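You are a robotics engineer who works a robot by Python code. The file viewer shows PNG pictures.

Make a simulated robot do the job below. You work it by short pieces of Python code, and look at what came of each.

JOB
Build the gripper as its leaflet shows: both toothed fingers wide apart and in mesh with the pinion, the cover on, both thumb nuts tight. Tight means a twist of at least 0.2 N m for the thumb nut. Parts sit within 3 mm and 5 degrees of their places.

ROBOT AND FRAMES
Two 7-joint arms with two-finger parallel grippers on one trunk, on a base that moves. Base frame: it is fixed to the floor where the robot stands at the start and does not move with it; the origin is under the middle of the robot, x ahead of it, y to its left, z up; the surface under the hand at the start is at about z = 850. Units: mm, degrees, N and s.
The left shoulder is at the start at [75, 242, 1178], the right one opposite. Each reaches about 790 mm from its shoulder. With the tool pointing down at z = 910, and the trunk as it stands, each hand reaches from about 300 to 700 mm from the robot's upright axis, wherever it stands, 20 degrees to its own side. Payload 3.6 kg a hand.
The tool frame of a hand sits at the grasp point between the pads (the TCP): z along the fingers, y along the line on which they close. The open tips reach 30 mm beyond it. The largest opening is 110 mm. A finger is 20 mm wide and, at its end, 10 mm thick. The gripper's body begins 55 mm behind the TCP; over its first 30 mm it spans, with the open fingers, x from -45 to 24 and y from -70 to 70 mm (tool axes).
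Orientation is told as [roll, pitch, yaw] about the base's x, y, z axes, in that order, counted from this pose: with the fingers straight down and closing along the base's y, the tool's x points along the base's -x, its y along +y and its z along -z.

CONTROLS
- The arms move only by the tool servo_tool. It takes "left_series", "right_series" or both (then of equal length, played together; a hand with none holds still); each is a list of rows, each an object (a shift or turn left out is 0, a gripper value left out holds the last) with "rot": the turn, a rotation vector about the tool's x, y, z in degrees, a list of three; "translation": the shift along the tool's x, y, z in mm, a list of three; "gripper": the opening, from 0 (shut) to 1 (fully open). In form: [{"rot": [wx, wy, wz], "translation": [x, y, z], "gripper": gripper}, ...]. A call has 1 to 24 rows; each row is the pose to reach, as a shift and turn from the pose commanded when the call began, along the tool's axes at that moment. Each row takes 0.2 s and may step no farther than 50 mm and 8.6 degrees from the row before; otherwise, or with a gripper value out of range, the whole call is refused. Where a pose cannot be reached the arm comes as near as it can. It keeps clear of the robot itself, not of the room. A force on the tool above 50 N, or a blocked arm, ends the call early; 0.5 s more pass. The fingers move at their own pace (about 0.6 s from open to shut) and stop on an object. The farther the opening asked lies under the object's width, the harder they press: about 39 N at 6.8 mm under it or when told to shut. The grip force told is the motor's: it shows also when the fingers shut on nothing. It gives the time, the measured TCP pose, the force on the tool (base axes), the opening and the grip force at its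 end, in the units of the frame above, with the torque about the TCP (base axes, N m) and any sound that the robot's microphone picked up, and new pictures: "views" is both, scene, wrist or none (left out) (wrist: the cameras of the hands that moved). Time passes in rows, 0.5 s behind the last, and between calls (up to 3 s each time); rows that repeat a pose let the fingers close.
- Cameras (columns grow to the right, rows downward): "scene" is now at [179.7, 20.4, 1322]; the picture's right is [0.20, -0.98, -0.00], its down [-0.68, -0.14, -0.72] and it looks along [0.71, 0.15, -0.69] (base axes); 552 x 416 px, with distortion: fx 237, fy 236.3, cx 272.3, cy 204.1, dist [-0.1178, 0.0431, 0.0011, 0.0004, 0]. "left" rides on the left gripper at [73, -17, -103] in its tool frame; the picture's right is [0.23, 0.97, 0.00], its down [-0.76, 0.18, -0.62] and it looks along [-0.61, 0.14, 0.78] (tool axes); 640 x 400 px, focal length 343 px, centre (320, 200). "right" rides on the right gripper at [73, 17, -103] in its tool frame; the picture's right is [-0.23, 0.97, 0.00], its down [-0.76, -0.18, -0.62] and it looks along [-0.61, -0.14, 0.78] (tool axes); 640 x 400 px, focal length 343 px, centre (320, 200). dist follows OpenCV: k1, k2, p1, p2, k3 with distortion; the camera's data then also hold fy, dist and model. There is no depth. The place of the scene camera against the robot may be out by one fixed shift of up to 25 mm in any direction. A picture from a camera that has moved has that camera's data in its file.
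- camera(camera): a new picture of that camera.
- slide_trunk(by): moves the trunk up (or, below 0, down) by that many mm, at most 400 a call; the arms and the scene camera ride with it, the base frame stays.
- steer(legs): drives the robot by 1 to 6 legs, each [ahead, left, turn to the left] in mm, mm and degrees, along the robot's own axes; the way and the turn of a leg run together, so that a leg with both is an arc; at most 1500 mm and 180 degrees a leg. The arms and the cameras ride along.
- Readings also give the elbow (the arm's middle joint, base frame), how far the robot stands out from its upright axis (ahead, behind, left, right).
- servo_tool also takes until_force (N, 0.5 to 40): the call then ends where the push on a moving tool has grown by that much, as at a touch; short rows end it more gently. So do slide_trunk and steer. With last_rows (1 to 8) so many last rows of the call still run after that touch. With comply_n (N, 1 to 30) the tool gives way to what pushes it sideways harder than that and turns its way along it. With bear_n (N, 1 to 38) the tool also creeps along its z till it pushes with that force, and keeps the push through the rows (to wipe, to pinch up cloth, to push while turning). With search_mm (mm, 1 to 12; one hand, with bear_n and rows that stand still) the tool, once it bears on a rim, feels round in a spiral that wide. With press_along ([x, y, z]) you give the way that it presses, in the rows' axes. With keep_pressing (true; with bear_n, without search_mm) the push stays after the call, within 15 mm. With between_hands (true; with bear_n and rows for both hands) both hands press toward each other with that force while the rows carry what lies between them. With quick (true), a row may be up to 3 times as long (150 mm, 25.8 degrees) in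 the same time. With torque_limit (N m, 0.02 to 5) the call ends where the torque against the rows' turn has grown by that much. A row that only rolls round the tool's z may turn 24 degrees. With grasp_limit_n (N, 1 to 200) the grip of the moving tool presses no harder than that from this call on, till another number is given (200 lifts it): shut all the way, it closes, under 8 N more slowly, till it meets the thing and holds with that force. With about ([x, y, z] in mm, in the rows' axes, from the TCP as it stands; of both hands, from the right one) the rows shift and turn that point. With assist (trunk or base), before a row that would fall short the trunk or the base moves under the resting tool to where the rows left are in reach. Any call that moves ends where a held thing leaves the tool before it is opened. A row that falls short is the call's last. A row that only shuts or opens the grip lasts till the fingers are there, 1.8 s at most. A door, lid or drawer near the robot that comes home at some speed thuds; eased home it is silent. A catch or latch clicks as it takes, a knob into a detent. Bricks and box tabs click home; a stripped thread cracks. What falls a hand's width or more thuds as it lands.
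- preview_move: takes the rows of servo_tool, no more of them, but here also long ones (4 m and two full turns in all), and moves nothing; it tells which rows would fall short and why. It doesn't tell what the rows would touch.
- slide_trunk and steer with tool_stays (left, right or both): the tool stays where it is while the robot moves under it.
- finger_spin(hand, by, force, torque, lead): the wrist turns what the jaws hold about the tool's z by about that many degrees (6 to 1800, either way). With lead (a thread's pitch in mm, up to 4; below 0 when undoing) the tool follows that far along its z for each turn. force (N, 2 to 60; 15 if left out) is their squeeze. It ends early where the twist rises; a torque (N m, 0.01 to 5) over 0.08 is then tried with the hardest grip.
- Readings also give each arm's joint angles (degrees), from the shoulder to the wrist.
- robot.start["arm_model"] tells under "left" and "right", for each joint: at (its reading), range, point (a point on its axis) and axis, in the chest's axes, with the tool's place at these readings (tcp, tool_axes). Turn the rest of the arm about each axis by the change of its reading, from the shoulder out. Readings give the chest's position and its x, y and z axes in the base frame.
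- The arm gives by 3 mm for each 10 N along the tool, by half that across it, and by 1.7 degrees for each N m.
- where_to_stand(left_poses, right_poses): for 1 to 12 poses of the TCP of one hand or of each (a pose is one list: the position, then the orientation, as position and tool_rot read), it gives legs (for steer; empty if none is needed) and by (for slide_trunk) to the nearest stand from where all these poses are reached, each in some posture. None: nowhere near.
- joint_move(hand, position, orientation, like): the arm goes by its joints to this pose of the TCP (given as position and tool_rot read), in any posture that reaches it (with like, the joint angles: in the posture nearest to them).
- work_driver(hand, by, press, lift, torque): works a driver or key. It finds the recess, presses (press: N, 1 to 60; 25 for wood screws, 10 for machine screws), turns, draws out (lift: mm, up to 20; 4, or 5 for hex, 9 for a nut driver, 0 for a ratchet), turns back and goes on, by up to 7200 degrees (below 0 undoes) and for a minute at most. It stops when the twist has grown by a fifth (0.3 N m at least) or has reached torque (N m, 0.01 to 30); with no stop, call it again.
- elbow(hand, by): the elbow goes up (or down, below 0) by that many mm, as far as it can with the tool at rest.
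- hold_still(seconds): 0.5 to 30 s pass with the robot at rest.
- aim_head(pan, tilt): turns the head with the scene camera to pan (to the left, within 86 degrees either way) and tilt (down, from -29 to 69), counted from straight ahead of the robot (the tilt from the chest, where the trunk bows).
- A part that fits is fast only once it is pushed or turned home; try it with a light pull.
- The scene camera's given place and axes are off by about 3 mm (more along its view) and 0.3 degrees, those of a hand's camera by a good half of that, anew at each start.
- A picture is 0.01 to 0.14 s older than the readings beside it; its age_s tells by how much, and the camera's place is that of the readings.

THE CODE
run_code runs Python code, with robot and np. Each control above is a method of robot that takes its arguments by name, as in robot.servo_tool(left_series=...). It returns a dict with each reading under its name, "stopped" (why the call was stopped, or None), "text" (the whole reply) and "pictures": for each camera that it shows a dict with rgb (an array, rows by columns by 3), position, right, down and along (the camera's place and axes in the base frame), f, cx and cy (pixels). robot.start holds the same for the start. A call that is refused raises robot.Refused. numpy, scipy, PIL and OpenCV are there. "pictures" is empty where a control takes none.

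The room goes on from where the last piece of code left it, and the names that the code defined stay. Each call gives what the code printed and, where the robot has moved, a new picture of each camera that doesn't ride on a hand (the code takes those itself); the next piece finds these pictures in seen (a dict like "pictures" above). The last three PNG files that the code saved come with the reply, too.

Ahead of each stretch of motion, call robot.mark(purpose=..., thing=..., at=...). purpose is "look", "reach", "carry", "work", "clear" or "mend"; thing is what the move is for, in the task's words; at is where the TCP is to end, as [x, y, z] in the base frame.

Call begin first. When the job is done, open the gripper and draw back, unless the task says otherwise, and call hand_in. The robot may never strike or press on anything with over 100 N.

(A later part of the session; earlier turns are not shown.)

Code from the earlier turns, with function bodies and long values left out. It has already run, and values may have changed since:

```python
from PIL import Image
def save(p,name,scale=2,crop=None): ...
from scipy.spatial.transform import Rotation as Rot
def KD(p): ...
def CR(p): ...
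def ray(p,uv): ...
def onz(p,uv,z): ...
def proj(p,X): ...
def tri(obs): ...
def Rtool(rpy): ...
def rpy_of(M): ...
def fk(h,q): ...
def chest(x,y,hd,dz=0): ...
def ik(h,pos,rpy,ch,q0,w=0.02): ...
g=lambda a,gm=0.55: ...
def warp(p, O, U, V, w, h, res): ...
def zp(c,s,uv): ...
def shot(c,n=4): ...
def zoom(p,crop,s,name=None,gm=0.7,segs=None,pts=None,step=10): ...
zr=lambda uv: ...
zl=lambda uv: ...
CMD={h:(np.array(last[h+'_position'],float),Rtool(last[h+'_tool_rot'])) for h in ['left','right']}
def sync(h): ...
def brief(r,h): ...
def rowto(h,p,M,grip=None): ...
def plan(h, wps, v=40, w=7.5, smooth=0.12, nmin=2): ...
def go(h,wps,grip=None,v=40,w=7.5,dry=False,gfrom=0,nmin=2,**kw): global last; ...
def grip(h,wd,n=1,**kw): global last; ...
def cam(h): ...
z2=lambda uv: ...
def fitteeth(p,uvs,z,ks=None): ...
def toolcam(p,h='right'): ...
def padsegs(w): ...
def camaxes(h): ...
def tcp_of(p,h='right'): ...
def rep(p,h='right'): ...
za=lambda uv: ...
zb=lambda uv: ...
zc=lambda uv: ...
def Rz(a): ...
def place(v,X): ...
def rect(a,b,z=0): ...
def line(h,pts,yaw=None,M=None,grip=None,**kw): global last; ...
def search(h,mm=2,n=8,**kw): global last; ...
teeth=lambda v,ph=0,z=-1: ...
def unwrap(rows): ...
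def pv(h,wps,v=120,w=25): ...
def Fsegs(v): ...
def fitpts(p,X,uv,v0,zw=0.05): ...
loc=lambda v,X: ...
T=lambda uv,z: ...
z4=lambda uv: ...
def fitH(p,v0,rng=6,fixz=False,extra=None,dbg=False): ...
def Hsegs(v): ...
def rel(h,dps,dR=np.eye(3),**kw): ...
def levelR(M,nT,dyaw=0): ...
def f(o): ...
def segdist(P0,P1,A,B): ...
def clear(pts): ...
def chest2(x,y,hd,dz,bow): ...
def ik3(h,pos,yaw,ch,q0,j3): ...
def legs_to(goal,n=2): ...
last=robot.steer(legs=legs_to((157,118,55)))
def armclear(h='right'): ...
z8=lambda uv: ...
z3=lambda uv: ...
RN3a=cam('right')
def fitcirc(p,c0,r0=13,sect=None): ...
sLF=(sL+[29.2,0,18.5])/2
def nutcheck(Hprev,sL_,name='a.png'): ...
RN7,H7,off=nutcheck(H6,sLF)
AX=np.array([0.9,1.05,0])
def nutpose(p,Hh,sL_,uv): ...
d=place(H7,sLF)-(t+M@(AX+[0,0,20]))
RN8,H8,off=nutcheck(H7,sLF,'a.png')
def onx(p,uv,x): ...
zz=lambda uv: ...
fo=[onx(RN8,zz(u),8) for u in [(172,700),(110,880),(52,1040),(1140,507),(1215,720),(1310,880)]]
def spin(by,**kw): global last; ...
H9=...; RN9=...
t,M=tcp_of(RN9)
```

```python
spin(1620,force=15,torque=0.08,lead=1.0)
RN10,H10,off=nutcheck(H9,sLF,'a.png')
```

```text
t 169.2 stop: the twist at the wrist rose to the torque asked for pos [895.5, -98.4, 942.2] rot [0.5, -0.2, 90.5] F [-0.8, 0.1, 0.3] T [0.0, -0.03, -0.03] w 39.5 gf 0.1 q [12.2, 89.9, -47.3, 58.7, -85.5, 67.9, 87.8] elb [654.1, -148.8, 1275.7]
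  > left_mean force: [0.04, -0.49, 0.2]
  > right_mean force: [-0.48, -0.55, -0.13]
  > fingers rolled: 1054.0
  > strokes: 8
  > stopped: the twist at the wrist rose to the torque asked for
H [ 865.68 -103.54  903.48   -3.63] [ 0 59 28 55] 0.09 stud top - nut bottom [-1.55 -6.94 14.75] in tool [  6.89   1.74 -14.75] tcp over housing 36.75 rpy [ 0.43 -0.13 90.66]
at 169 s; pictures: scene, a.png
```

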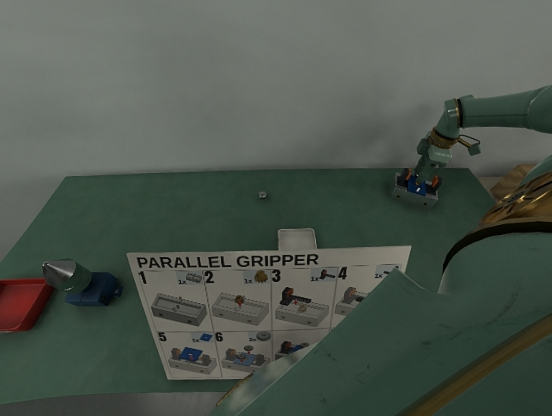

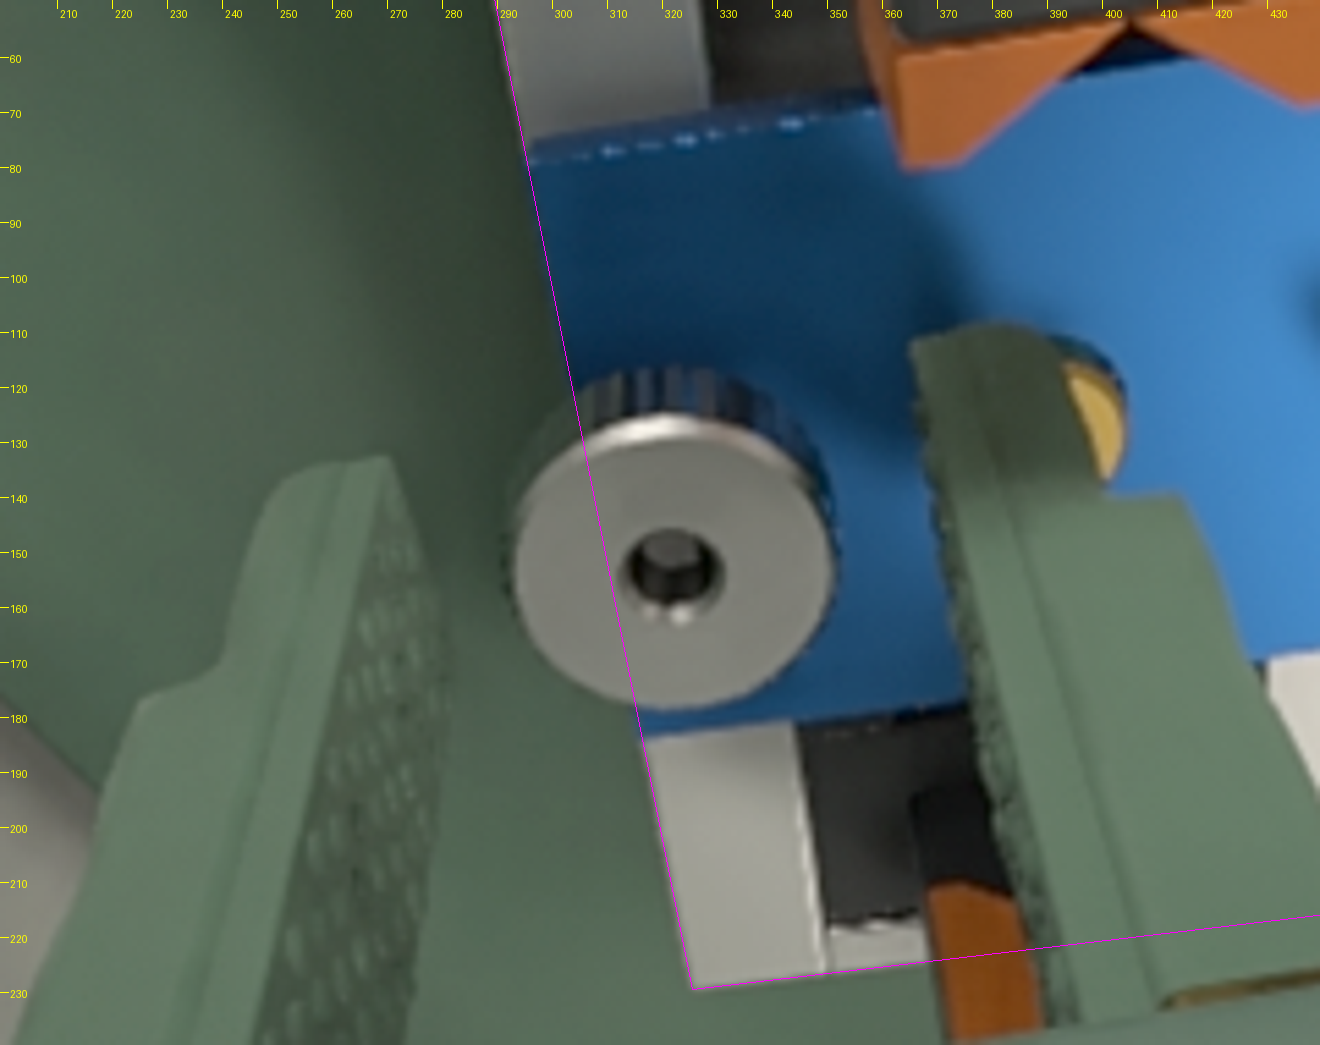

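```python
grip('right',0,grasp_limit_n=200)
RN11=cam('right')
def tighten(step,n,lim,bear=10,wait=4):
    global last
    rows=[{'rot':[0,0,0]}]*wait+[{'rot':[0,0,step*(i+1)]} for i in range(n)]
    last=robot.servo_tool(right_series=rows,bear_n=bear,torque_limit=lim);sync('right');brief(last,'right')
tighten(1.2,20,0.3)
RN12=cam('right');rep(RN12)
a=zoom(RN11,(240,0,520,260),2.6);b=zoom(RN12,(240,0,520,260),2.6,segs=Hsegs(np.array([865.7,-96.5,897.8,-3.5])))
im=Image.new('RGB',(a.width*2,a.height));im.paste(a,(0,0));im.paste(b,(a.width,0));im.save('a.png')
print(fitH(RN11,[865.7,-96.5,897.8,-3.5],fixz=True),fitH(RN12,[865.7,-96.5,897.8,-3.5],fixz=True))
```

```text
t 169.7 stop: None pos [895.7, -98.3, 941.7] rot [0.6, -0.2, 90.5] F [-0.2, -0.1, -0.4] T [-0.01, 0.02, -0.01] w 24.4 gf 38.6 q [12.2, 89.8, -47.2, 58.5, -85.7, 68.1, 87.8] elb [650.5, -147.3, 1276.4]
  > left_mean force: [0.07, -0.32, -0.17]
  > right_mean force: [-0.48, -0.4, 0.26]
  > right joints allow a turn about the tool's z of: [80.0, -260.0]
t 177.5 stop: stopped in row 23 (right hand): the torque grew by the amount asked; the commanded pose is now the measured one pos [895.5, -98.1, 940.1] rot [0.1, -0.1, 69.9] F [-0.6, 1.0, 1.1] T [-0.02, -0.02, -0.1] w 24.2 gf 38.5 q [11.6, 90.0, -47.0, 58.9, -85.3, 67.1, 109.0] elb [652.7, -148.1, 1278.0]
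  > right joints allow a turn about the tool's z of: [60.0, -280.0]
  > stopped in row 23 (right hand): the torque grew by the amount asked; the commanded pose is now the measured one
cam-tcp [897.07 -98.42 938.93] [ 0.09  0.04 69.78]  minus cmd [ 1.57 -0.32 -1.17]  minus read [ 1.57 -0.32 -1.17]
(array([867.05, -98.23, 897.78,  -3.74]), array([ 0, 60, 35, 47]), np.float64(0.58)) (array([866.42, -99.1 , 897.79,  -4.12]), array([ 0, 58, 21, 31]), np.float64(0.12))
at 178 s; pictures: scene, a.png
```

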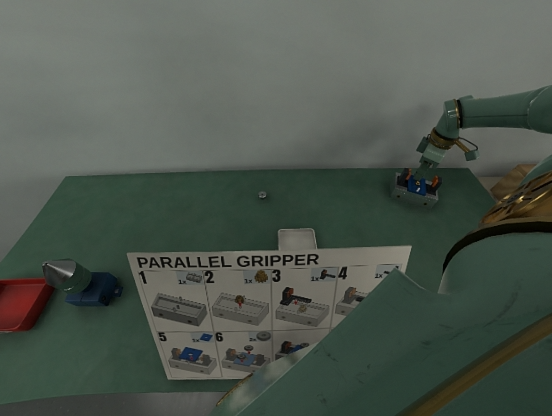

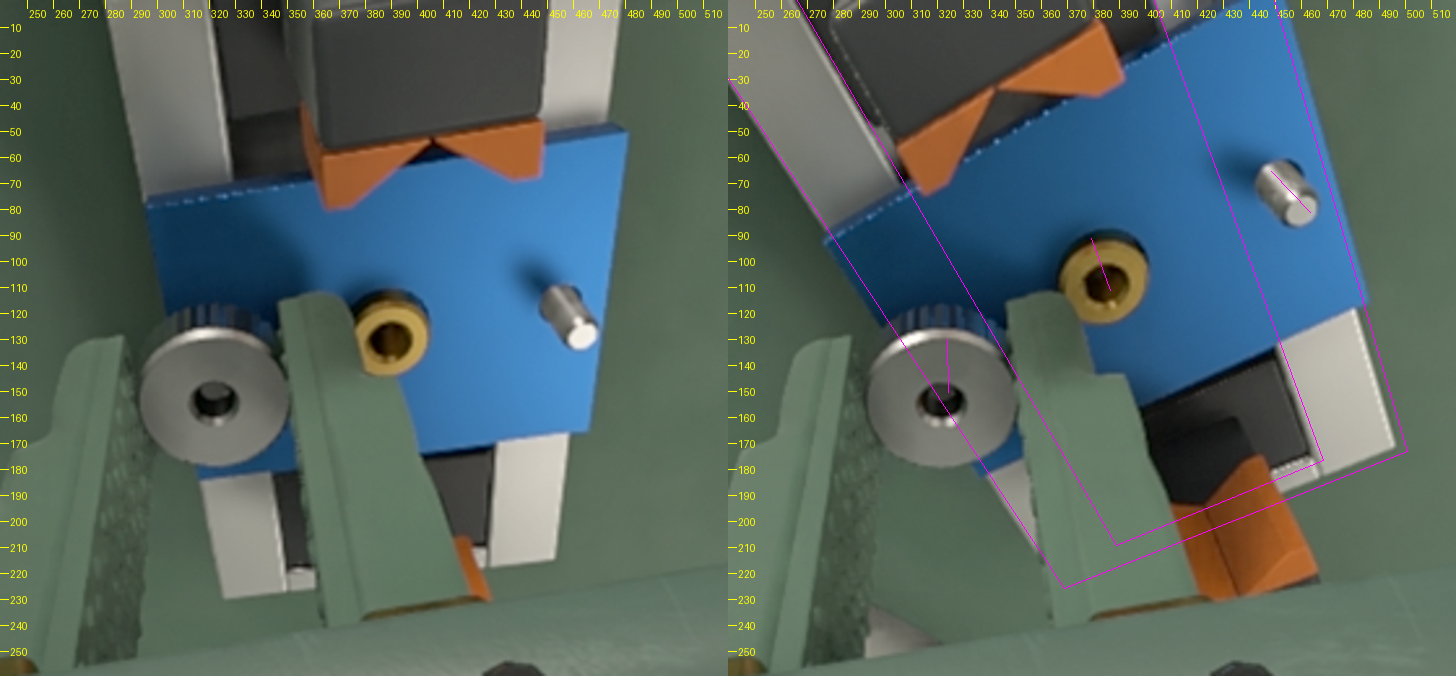

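```python
z5=lambda uv:zp((240,0),2.6,(uv[0]-728,uv[1]))
ex=[([-29.2,0,18.3],z5((1301,209))),([0,0,10.7],z5((1103,285)))]
H12,n,e=fitH(RN12,[866.4,-99,897.8,-4.1],extra=ex);t,M=tcp_of(RN12)
print(H12,n,e,'tips over housing',t[2]-H12[2]-30,'nut top',nutpose(RN12,H12,[29.2,0],z5((942,402))))
if t[2]-H12[2]-30>11.8:
    robot.mark(purpose='clear',thing='first thumb nut',at=[895,-98,1005])
    rel('right',[[0,0,z] for z in (0,.5,12,40,62)],grip=36)
    RN13=cam('right');H13,n,e=fitH(RN13,H12);print(H13,n,e)
    zoom(RN13,(220,0,480,200),5,'a.png')
    robot.mark(purpose='reach',thing='second thumb nut',at=[710,358,888])
    go('right',[([880,-55,1012],80),([735,300,995],135),([710,359,928],147)],grip=42,v=46);print(armclear())
    RM1=cam('right');rep(RM1)
    u=proj(RM1,[710,359,869])[0].astype(int);print(u)
    zoom(RM1,(u[0]-45,u[1]-45,u[0]+45,u[1]+40),12,'b.png')
```

```text
[866.5  -97.38 896.9   -3.82] [ 0 58 22 58] 0.42 tips over housing 12.023141906762476 nut top (np.float64(23.05), np.float64(0.22))
t 179.2 stop: None pos [895.9, -97.5, 1001.7] rot [0.0, -0.1, 70.4] F [0.9, -0.5, -0.8] T [0.01, 0.04, 0.0] w 36.1 gf 0.1 q [11.6, 99.5, -48.1, 65.6, -80.4, 69.6, 108.4] elb [646.0, -153.3, 1329.8]
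  > right joints allow a turn about the tool's z of: [60.0, -280.0]
[ 865.35 -100.1   903.92   -3.88] [ 0 60 31 73] 0.32
t 183.0 stop: None pos [708.1, 356.1, 926.6] rot [0.1, 0.0, 147.3] F [0.5, 0.5, -0.8] T [-0.01, -0.01, -0.01] w 42.5 gf 0.2 q [57.9, 42.3, -64.3, 76.6, -146.4, 101.3, 86.3] elb [659.1, 75.6, 1159.7]
  > right joints allow a turn about the tool's z of: [90.0, -270.0]
[113, 188, 322]
cam-tcp [709.32 356.01 926.84] [  0.21   0.   147.32]  minus cmd [-0.68 -2.99 -1.16]  minus read [ 1.22 -0.09  0.24]
[314 119]
at 183 s; pictures: scene, a.png, b.png
```

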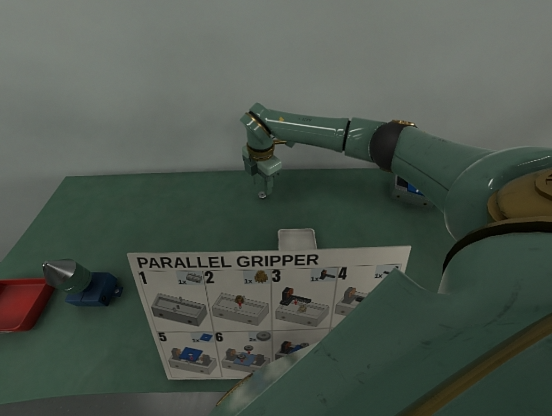

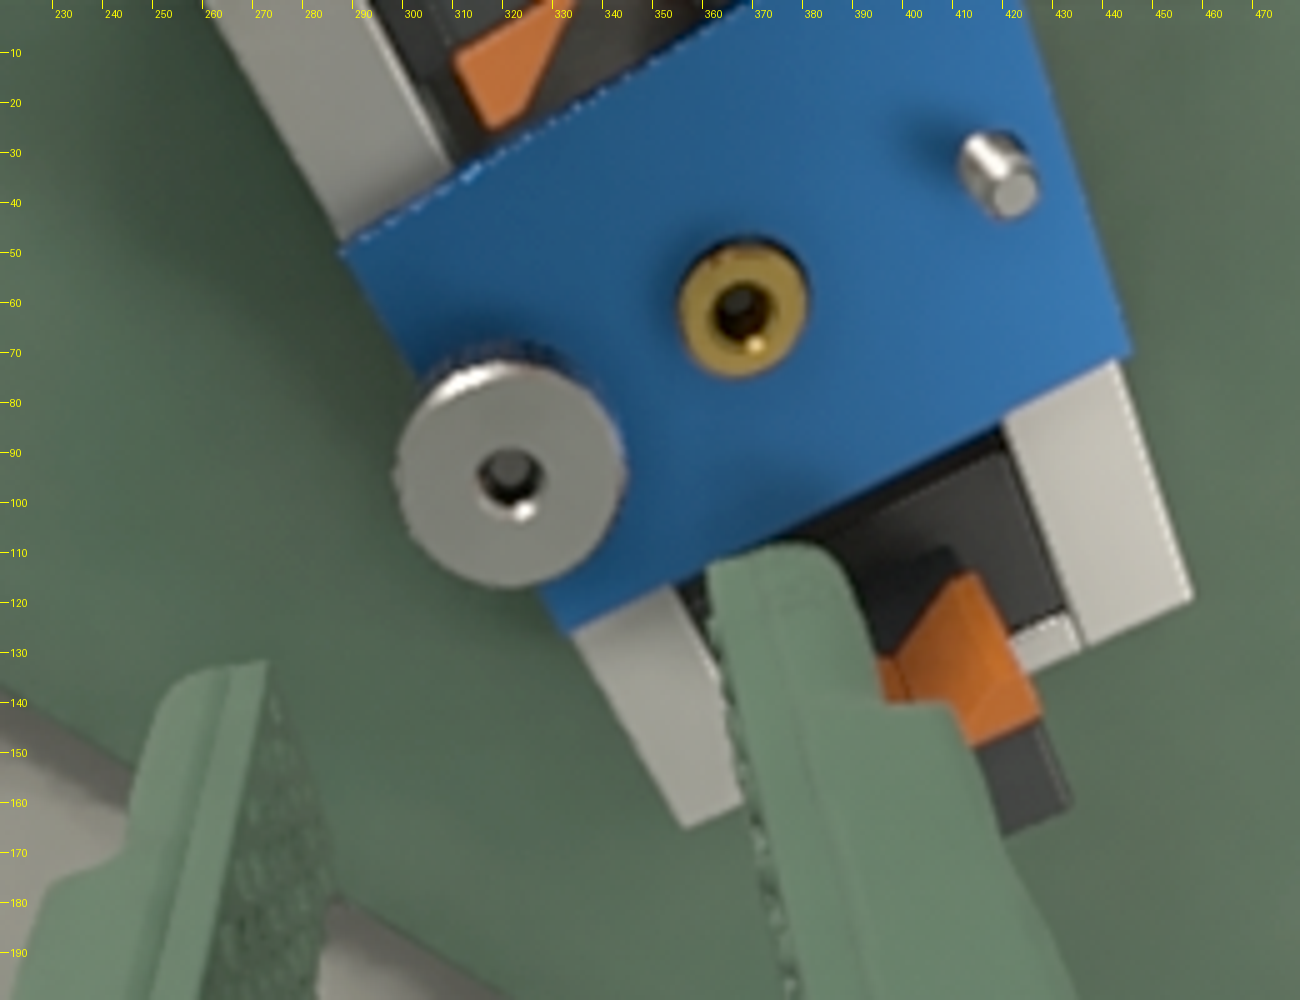

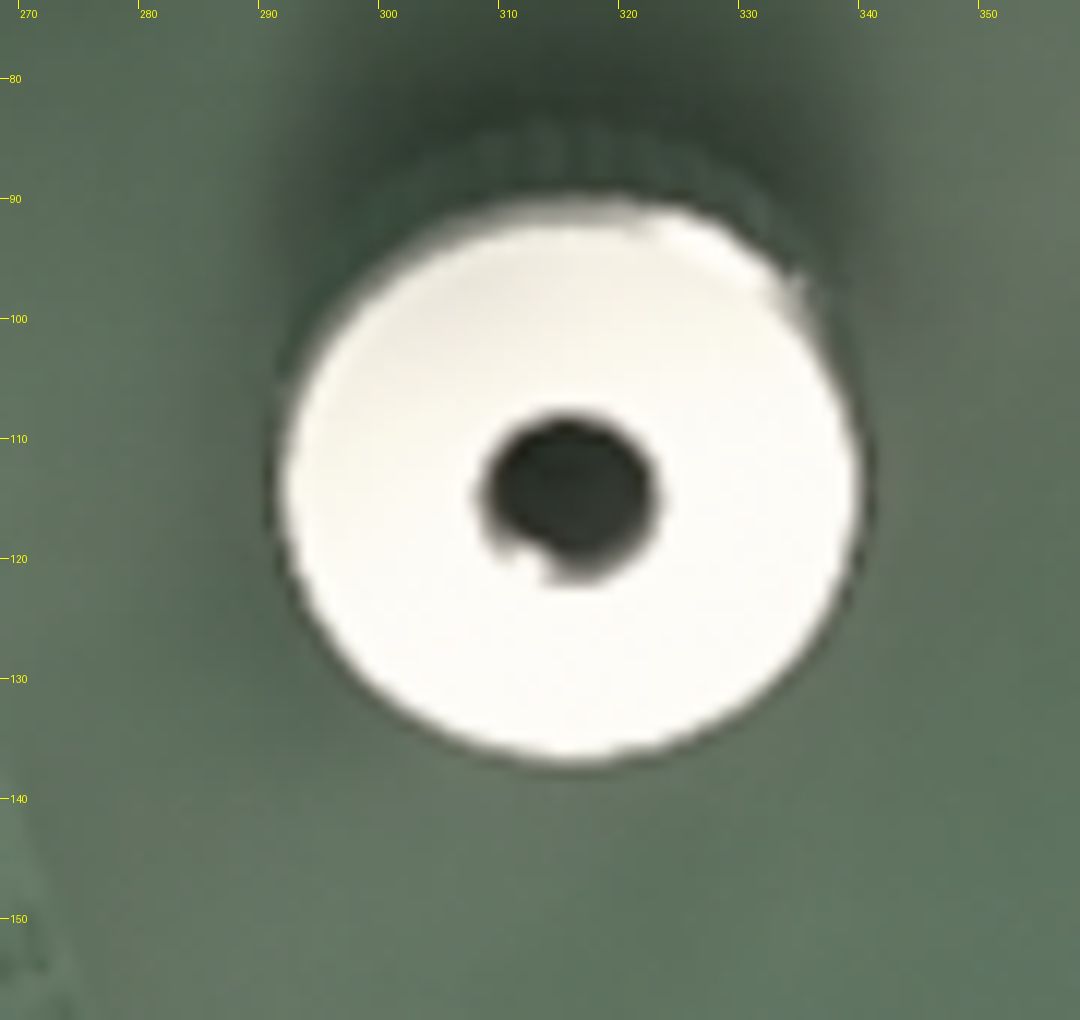

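```python
zz=lambda uv:zp((269,74),12,uv)
t,M=tcp_of(RM1)
cN=onz(RM1,zz((570,499)),869);d=cN-(t+M@(AX+[0,0,19.7]));print(cN,d)
dR=levelR(M,np.array([0,0,-1.]),0)
rel('right',[d*[.7,.7,.2],d*[1,1,.6],d*[1,1,.9],d],dR,grip=37)
RM2=cam('right');rep(RM2);print(armclear())
t,M=tcp_of(RM2)
zoom(RM2,(262,92,382,202),10,'a.png',pts=[t+M@(AX+[0,0,19.7])])
```

```text
[711.15 356.66 869.  ] [  1.68   2.09 -38.14]
t 184.1 stop: None pos [709.6, 358.9, 887.3] rot [-0.3, -0.1, 147.3] F [-0.4, -0.7, -0.4] T [-0.03, -0.01, 0.02] w 37.1 gf 0.0 q [54.5, 39.0, -63.6, 70.6, -146.6, 95.2, 86.4] elb [644.1, 81.5, 1141.0]
  > right joints allow a turn about the tool's z of: [90.0, -270.0]
cam-tcp [710.85 360.73 886.65] [ -0.38   0.05 147.23]  minus cmd [-0.83 -0.36 -3.21]  minus read [ 1.25  1.83 -0.65]
[102, 175, 325]
at 184 s; pictures: scene, a.png
```

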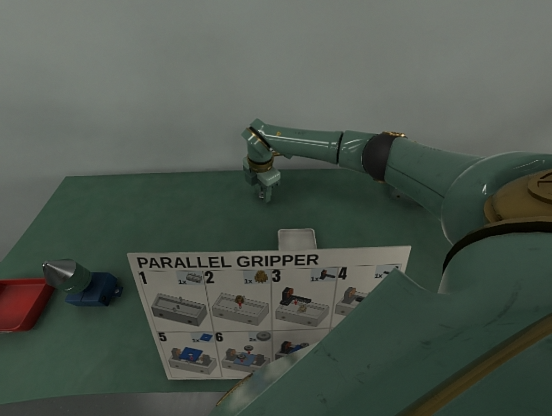

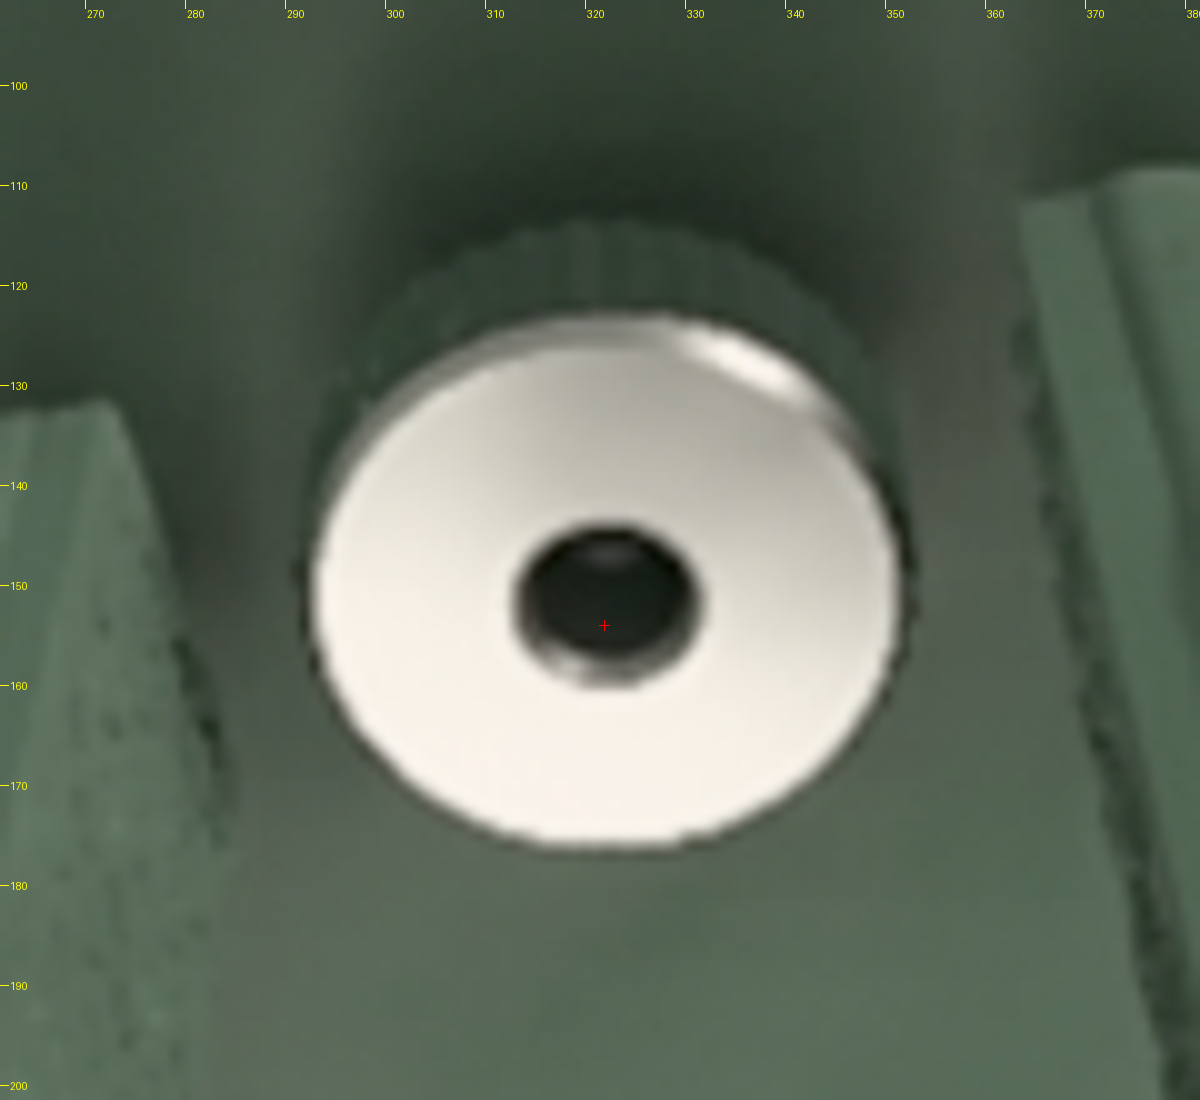

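```python
def circT(p,uv,zt):
    t,M=tcp_of(p);c,D=fitcirc(p,onz(p,uv,t[2]-zt),r0=12.3);return (M.T@(np.r_[c,t[2]-zt]-t)).round(2),D,(M.T@(onz(p,uv,t[2]-zt)-t)).round(2)
print('gauge',circT(RN3a,(320,153.8),15.3))
for zt in (17,18,19,20): print(circT(RM2,(322.3,151.9),zt))
```

```text
gauge (array([ 4.5 ,  0.99, 15.3 ]), np.float64(24.73), array([ 3.78,  0.9 , 15.3 ]))
(array([ 3.46,  1.72, 16.99]), np.float64(23.36), array([ 3.43,  1.77, 16.99]))
(array([ 2.9 ,  1.61, 17.99]), np.float64(23.55), array([ 2.85,  1.64, 17.99]))
(array([ 2.3 ,  1.41, 18.99]), np.float64(23.74), array([ 2.27,  1.52, 18.99]))
(array([ 1.66,  1.35, 19.99]), np.float64(23.93), array([ 1.7 ,  1.39, 19.99]))
at 184 s; pictures: none, as the robot has not moved
```

```python
d=M@np.array([1.4,.35,-1.0])
p0,M0=CMD['right']
last=robot.servo_tool(right_series=[rowto('right',p0+d,M0),rowto('right',p0+d,M0),rowto('right',p0+d,M0,0)]);CMD['right']=(p0+d,M0);brief(last,'right')
RM3=cam('right');rep(RM3);tN,MN=tcp_of(RM3);nN=MN.T@np.array([0,0,1.])
zoom(RM3,(262,92,382,202),7,'c.png')
H=np.array([866.5,-97,897.5,-3.8]);sN=place(H,[-29.2,0,0]);print(sN)
if 22<last['right_grip_width']<27:
    robot.mark(purpose='carry',thing='second thumb nut',at=[837,-95,946])
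    go('right',[([714,352,955],150),([760,220,1025],172),([830,-65,1020],216),([sN[0]+1,sN[1]+2,1001],223)],v=46);print(armclear())
    RM4=cam('right');rep(RM4)
    H4,n,e=fitH(RM4,H,rng=9);print(H4,n,e)
    zoom(RM4,(190,0,490,230),4.6,'a.png',segs=Hsegs(H4))
    zoom(RM4,(262,72,382,202),7,'b.png')
```

```text
t 185.2 stop: None pos [711.5, 357.5, 889.0] rot [-0.3, -0.1, 147.3] F [0.8, 0.1, -0.6] T [-0.03, 0.01, -0.01] w 24.4 gf 39.3 q [54.6, 39.3, -63.6, 70.8, -146.5, 95.3, 86.2] elb [647.8, 79.6, 1142.1]
  > left_mean force: [-0.03, 0.35, 0.18]
  > right_mean force: [-0.02, 0.0, -0.01]
  > right joints allow a turn about the tool's z of: [90.0, -270.0]
cam-tcp [711.4  358.68 887.6 ] [ -0.2   -0.03 147.18]  minus cmd [-1.27 -1.35 -3.26]  minus read [-0.1   1.18 -1.4 ]
[837.36 -95.06 897.5 ]
t 188.5 stop: None pos [839.7, -94.7, 1000.1] rot [0.3, 0.2, -136.8] F [0.0, -0.2, -0.6] T [-0.02, 0.06, -0.01] w 24.4 gf 38.8 q [49.5, 106.1, -81.6, 85.4, -92.1, 66.8, -30.8] elb [614.8, -194.5, 1342.1]
  > right joints allow a turn about the tool's z of: [200.0, -140.0]
[196, 339, 390]
cam-tcp [841.69 -92.8  998.96] [   0.25    0.13 -136.66]  minus cmd [ 3.32  0.26 -2.04]  minus read [ 1.99  1.9  -1.14]
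[869.3  -94.68 897.85  -3.54] [38 42 17 49] 0.19
at 188 s; pictures: scene, c.png, a.png, b.png
```

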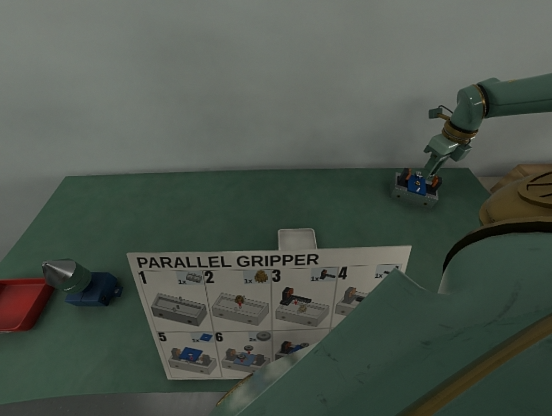

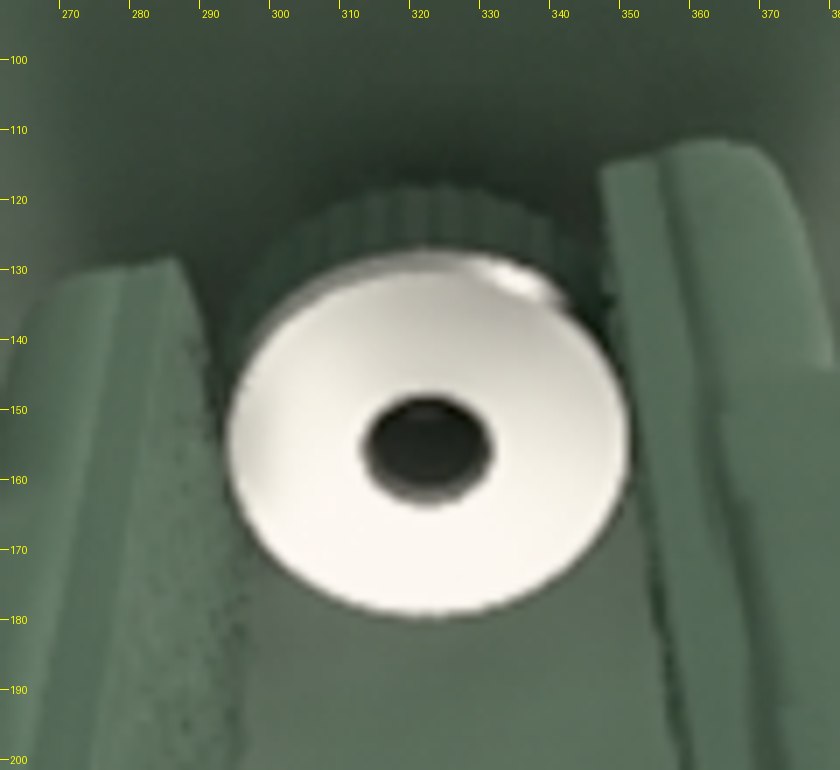

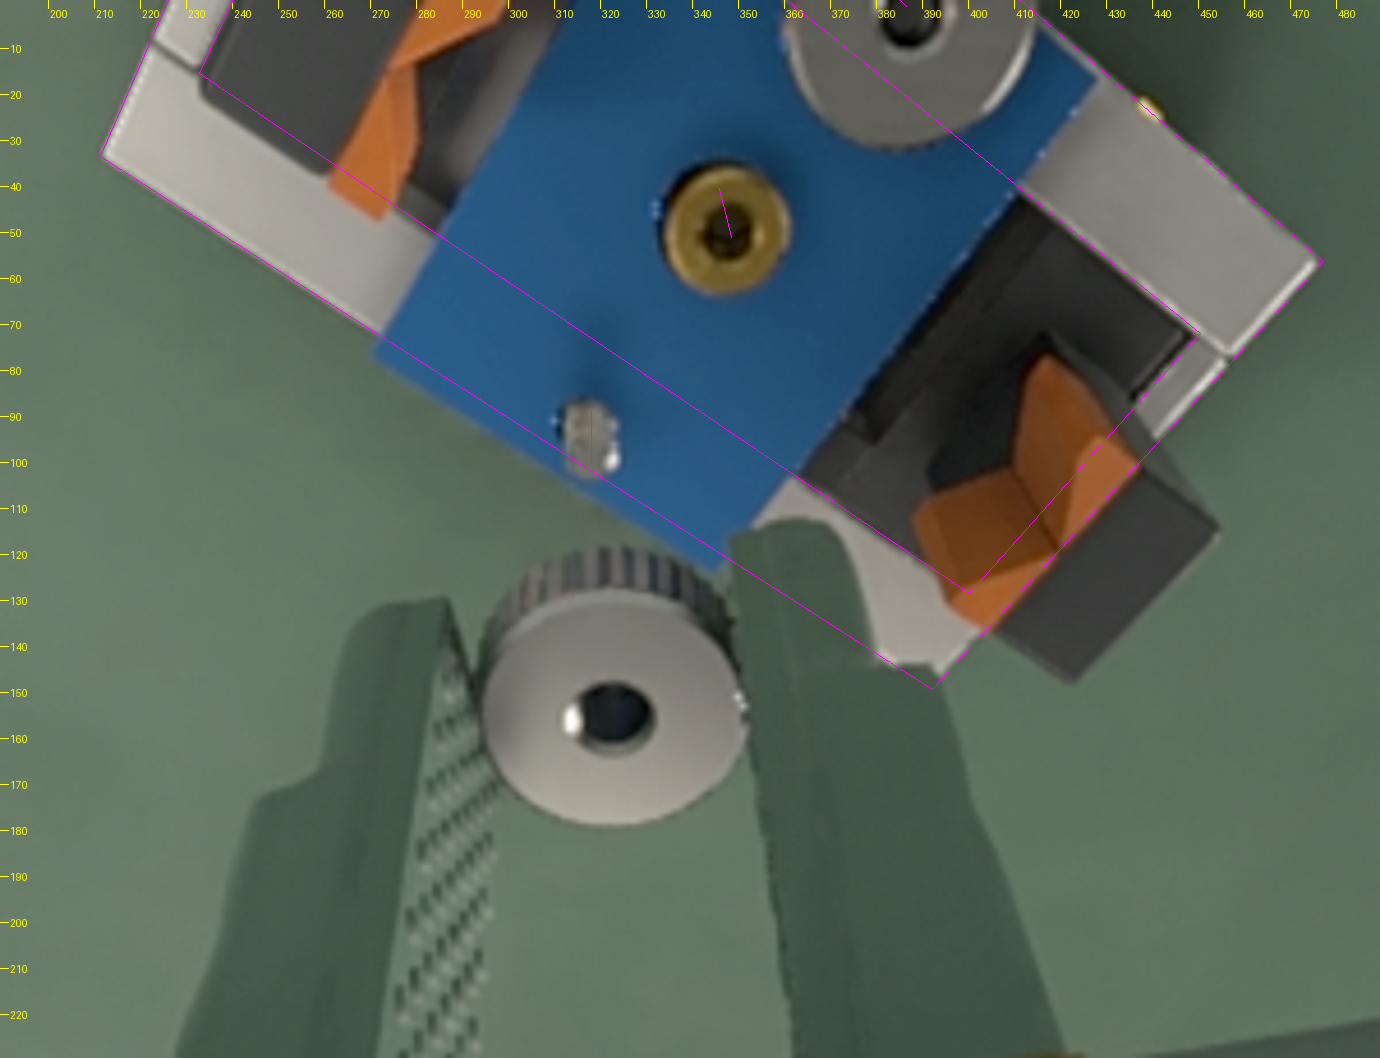

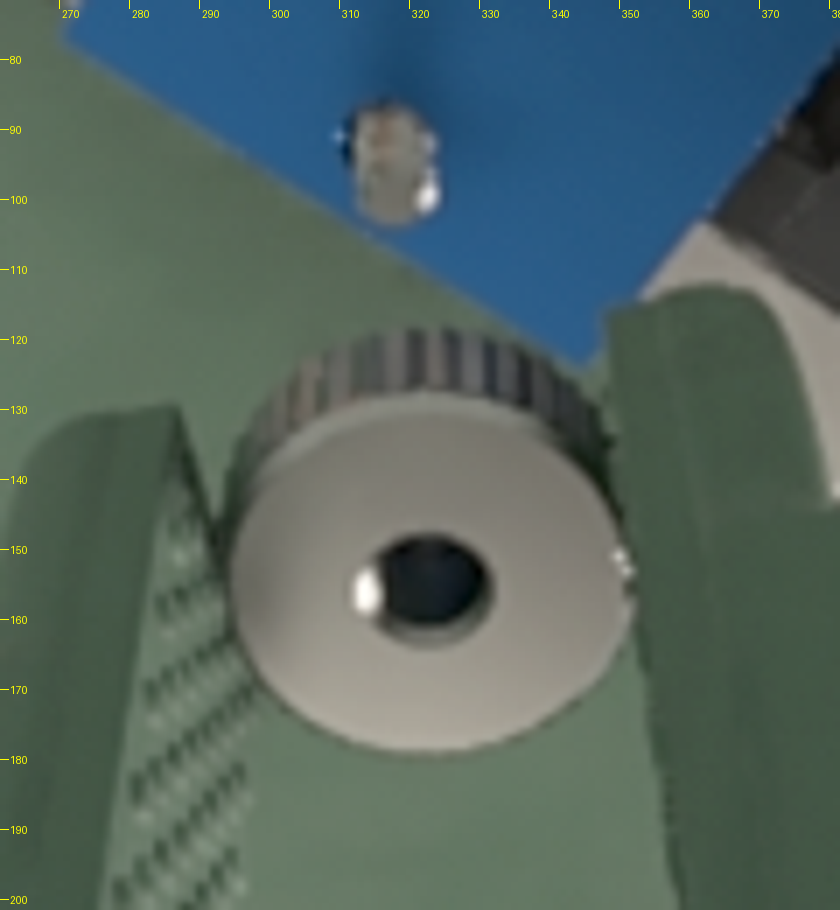

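```python
t,M=tcp_of(RM4)
nutT=M.T@(onz(RM4,(322.8,155.8),t[2]-19.8)-t);print(nutT)
refN=nutT-18.9*nN
sL=loc(H4,onz(RM4,(317.8,98.8),H4[2]+18.3));print('stud in housing',sL)
sLN=(sL+[-29.2,0,18.3])/2
dR=levelR(M,nN,0);d=place(H4,sLN)+[0,0,3.5]-(t+dR@M@refN);print(d,np.degrees(Rot.from_matrix(dR).as_rotvec()))
rel('right',[d*[.7,.7,.15],d*[1,1,.5],d*[1,1,.85],d],dR)
RM5=cam('right');rep(RM5)
H5,n,e=fitH(RM5,H4);print(H5,n,e)
t,M=tcp_of(RM5);off=place(H5,sLN)-(t+M@refN);print('offset',off)
zoom(RM5,(170,0,530,230),3.9,'a.png',segs=Hsegs(H5),pts=place(H5,[[0,0,10.6],[29.2,0,23.8]]))
```

```text
[-0.06  1.2  19.81]
stud in housing [-28.78   0.51  18.3 ]
[ -2.03   1.04 -40.6 ] [0.22 0.43 0.  ]
t 189.7 stop: None pos [837.7, -92.6, 959.0] rot [-0.5, -0.2, -136.7] F [0.0, 0.2, 0.0] T [0.01, 0.02, 0.0] w 24.4 gf 39.2 q [48.4, 101.8, -86.1, 82.2, -88.5, 60.6, -29.9] elb [624.3, -185.4, 1323.8]
  > right joints allow a turn about the tool's z of: [200.0, -140.0]
cam-tcp [839.7  -92.87 956.84] [  -0.42   -0.16 -136.76]  minus cmd [ 3.37 -0.84 -3.57]  minus read [ 2.   -0.27 -2.16]
[869.79 -96.6  896.17  -3.72] [33 37 22 45] 0.1
offset [ 0.63 -0.77 -3.65]
at 190 s; pictures: scene, a.png
```

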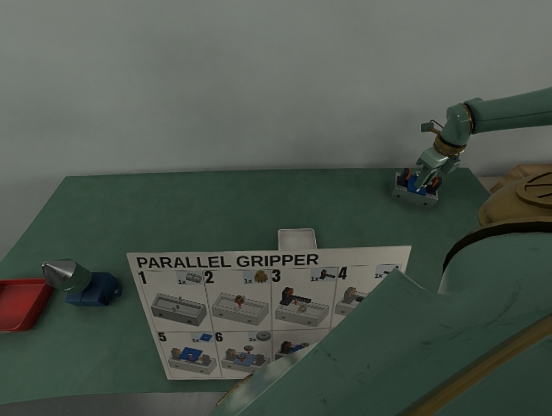

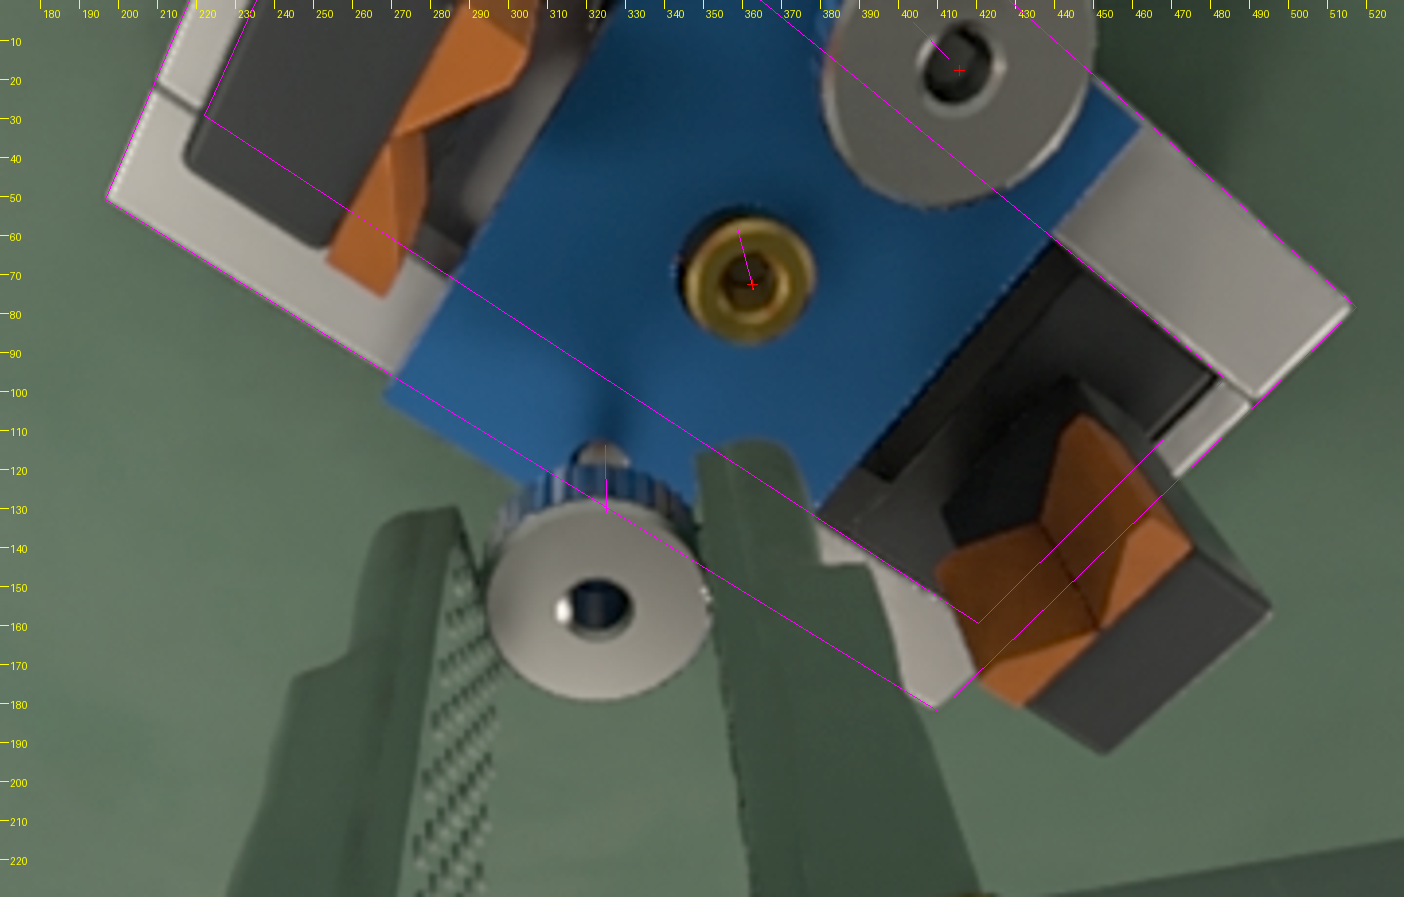

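```python
rel('right',[[.5,-.5,z] for z in (-.7,-2,-3.5,-5,-7,-9,-11,-13,-15,-16)],until_force=5)
RM6,H6,off=nutcheck(H5,sLN)
```

```text
t 192.1 stop: stopped in row 10 (right hand): the force on the tool changed by as much as was asked; the commanded pose now lies on the row's line, as far along as the tool got pos [838.0, -93.3, 946.5] rot [-0.5, -0.2, -136.7] F [0.1, -0.1, -1.7] T [-0.05, 0.0, -0.02] w 24.4 gf 39.5 q [47.9, 100.3, -87.3, 80.7, -87.3, 58.6, -30.0] elb [627.5, -175.5, 1316.3]
  > right joints allow a turn about the tool's z of: [200.0, -140.0]
  > stopped in row 10 (right hand): the force on the tool changed by as much as was asked; the commanded pose now lies on the row's line, as far along as the tool got
H [867.11 -96.23 897.4   -3.47] [33 40 26 43] 0.11 stud top - nut bottom [-0.29 -0.18  8.25] in tool [-0.36 -0.12 -8.25] tcp over housing 48.76 rpy [  -0.38   -0.2  -136.75]
at 192 s; pictures: scene, a.png
```

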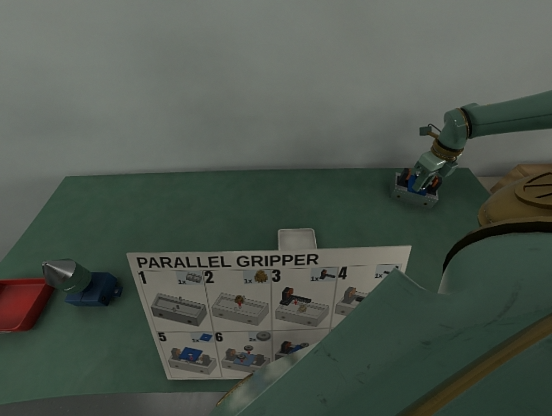

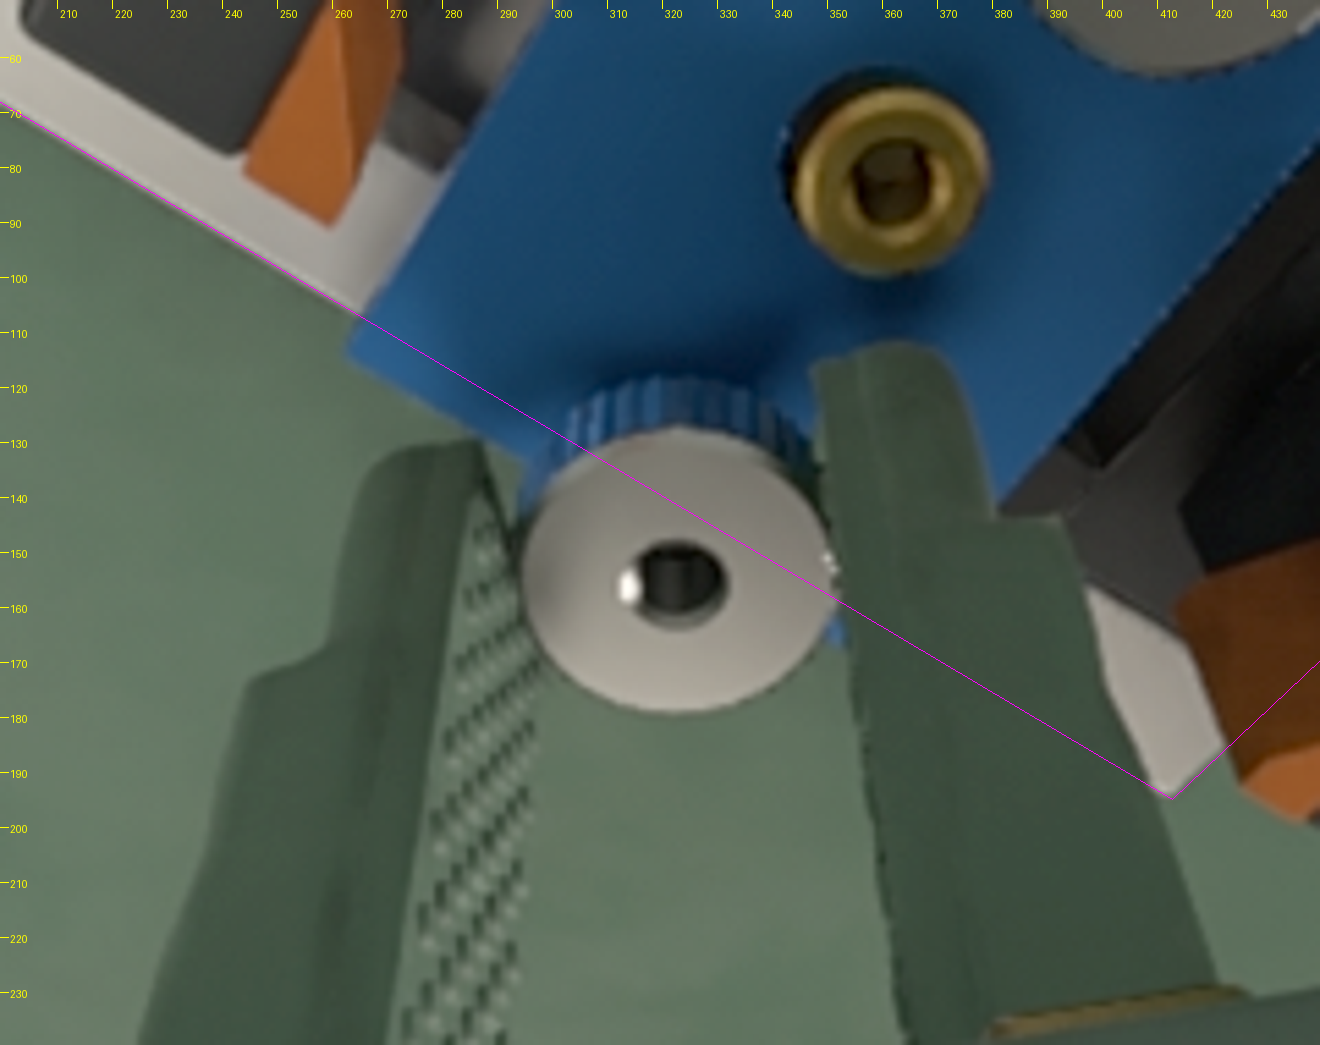

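```python
robot.mark(purpose='work',thing='second thumb nut',at=[838,-93,942])
spin(1800,force=15,torque=0.08,lead=1.0)
RM7=cam('right');rep(RM7)
H7,n,e=fitH(RM7,H6,fixz=True);print(H7,n,e)
zoom(RM7,(140,0,530,260),3.6,'a.png',segs=Hsegs(H7)[:1],pts=place(H7,[[0,0,10.6],[29.2,0,23.6],[-29.2,0,23.6]]))
```

```text
t 251.2 stop: the twist at the wrist rose to the torque asked for pos [836.8, -95.5, 944.0] rot [0.6, -0.5, 106.7] F [-0.8, 0.3, 0.0] T [-0.03, -0.03, 0.01] w 39.6 gf 0.0 q [-10.1, 105.8, -48.1, 80.2, -58.2, 43.7, 79.6] elb [651.1, -132.2, 1355.2]
  > left_mean force: [0.15, 0.12, 0.12]
  > right_mean force: [-0.5, -0.11, 0.48]
  > fingers rolled: 1404.0
  > strokes: 10
  > stopped: the twist at the wrist rose to the torque asked for
cam-tcp [838.61 -94.32 944.17] [  0.65  -0.36 106.56]  minus cmd [1.81 1.18 0.17]  minus read [1.81 1.18 0.17]
[866.75 -96.91 897.42  -3.6 ] [ 0 51 35 62] 0.34
at 251 s; pictures: scene, a.png
```

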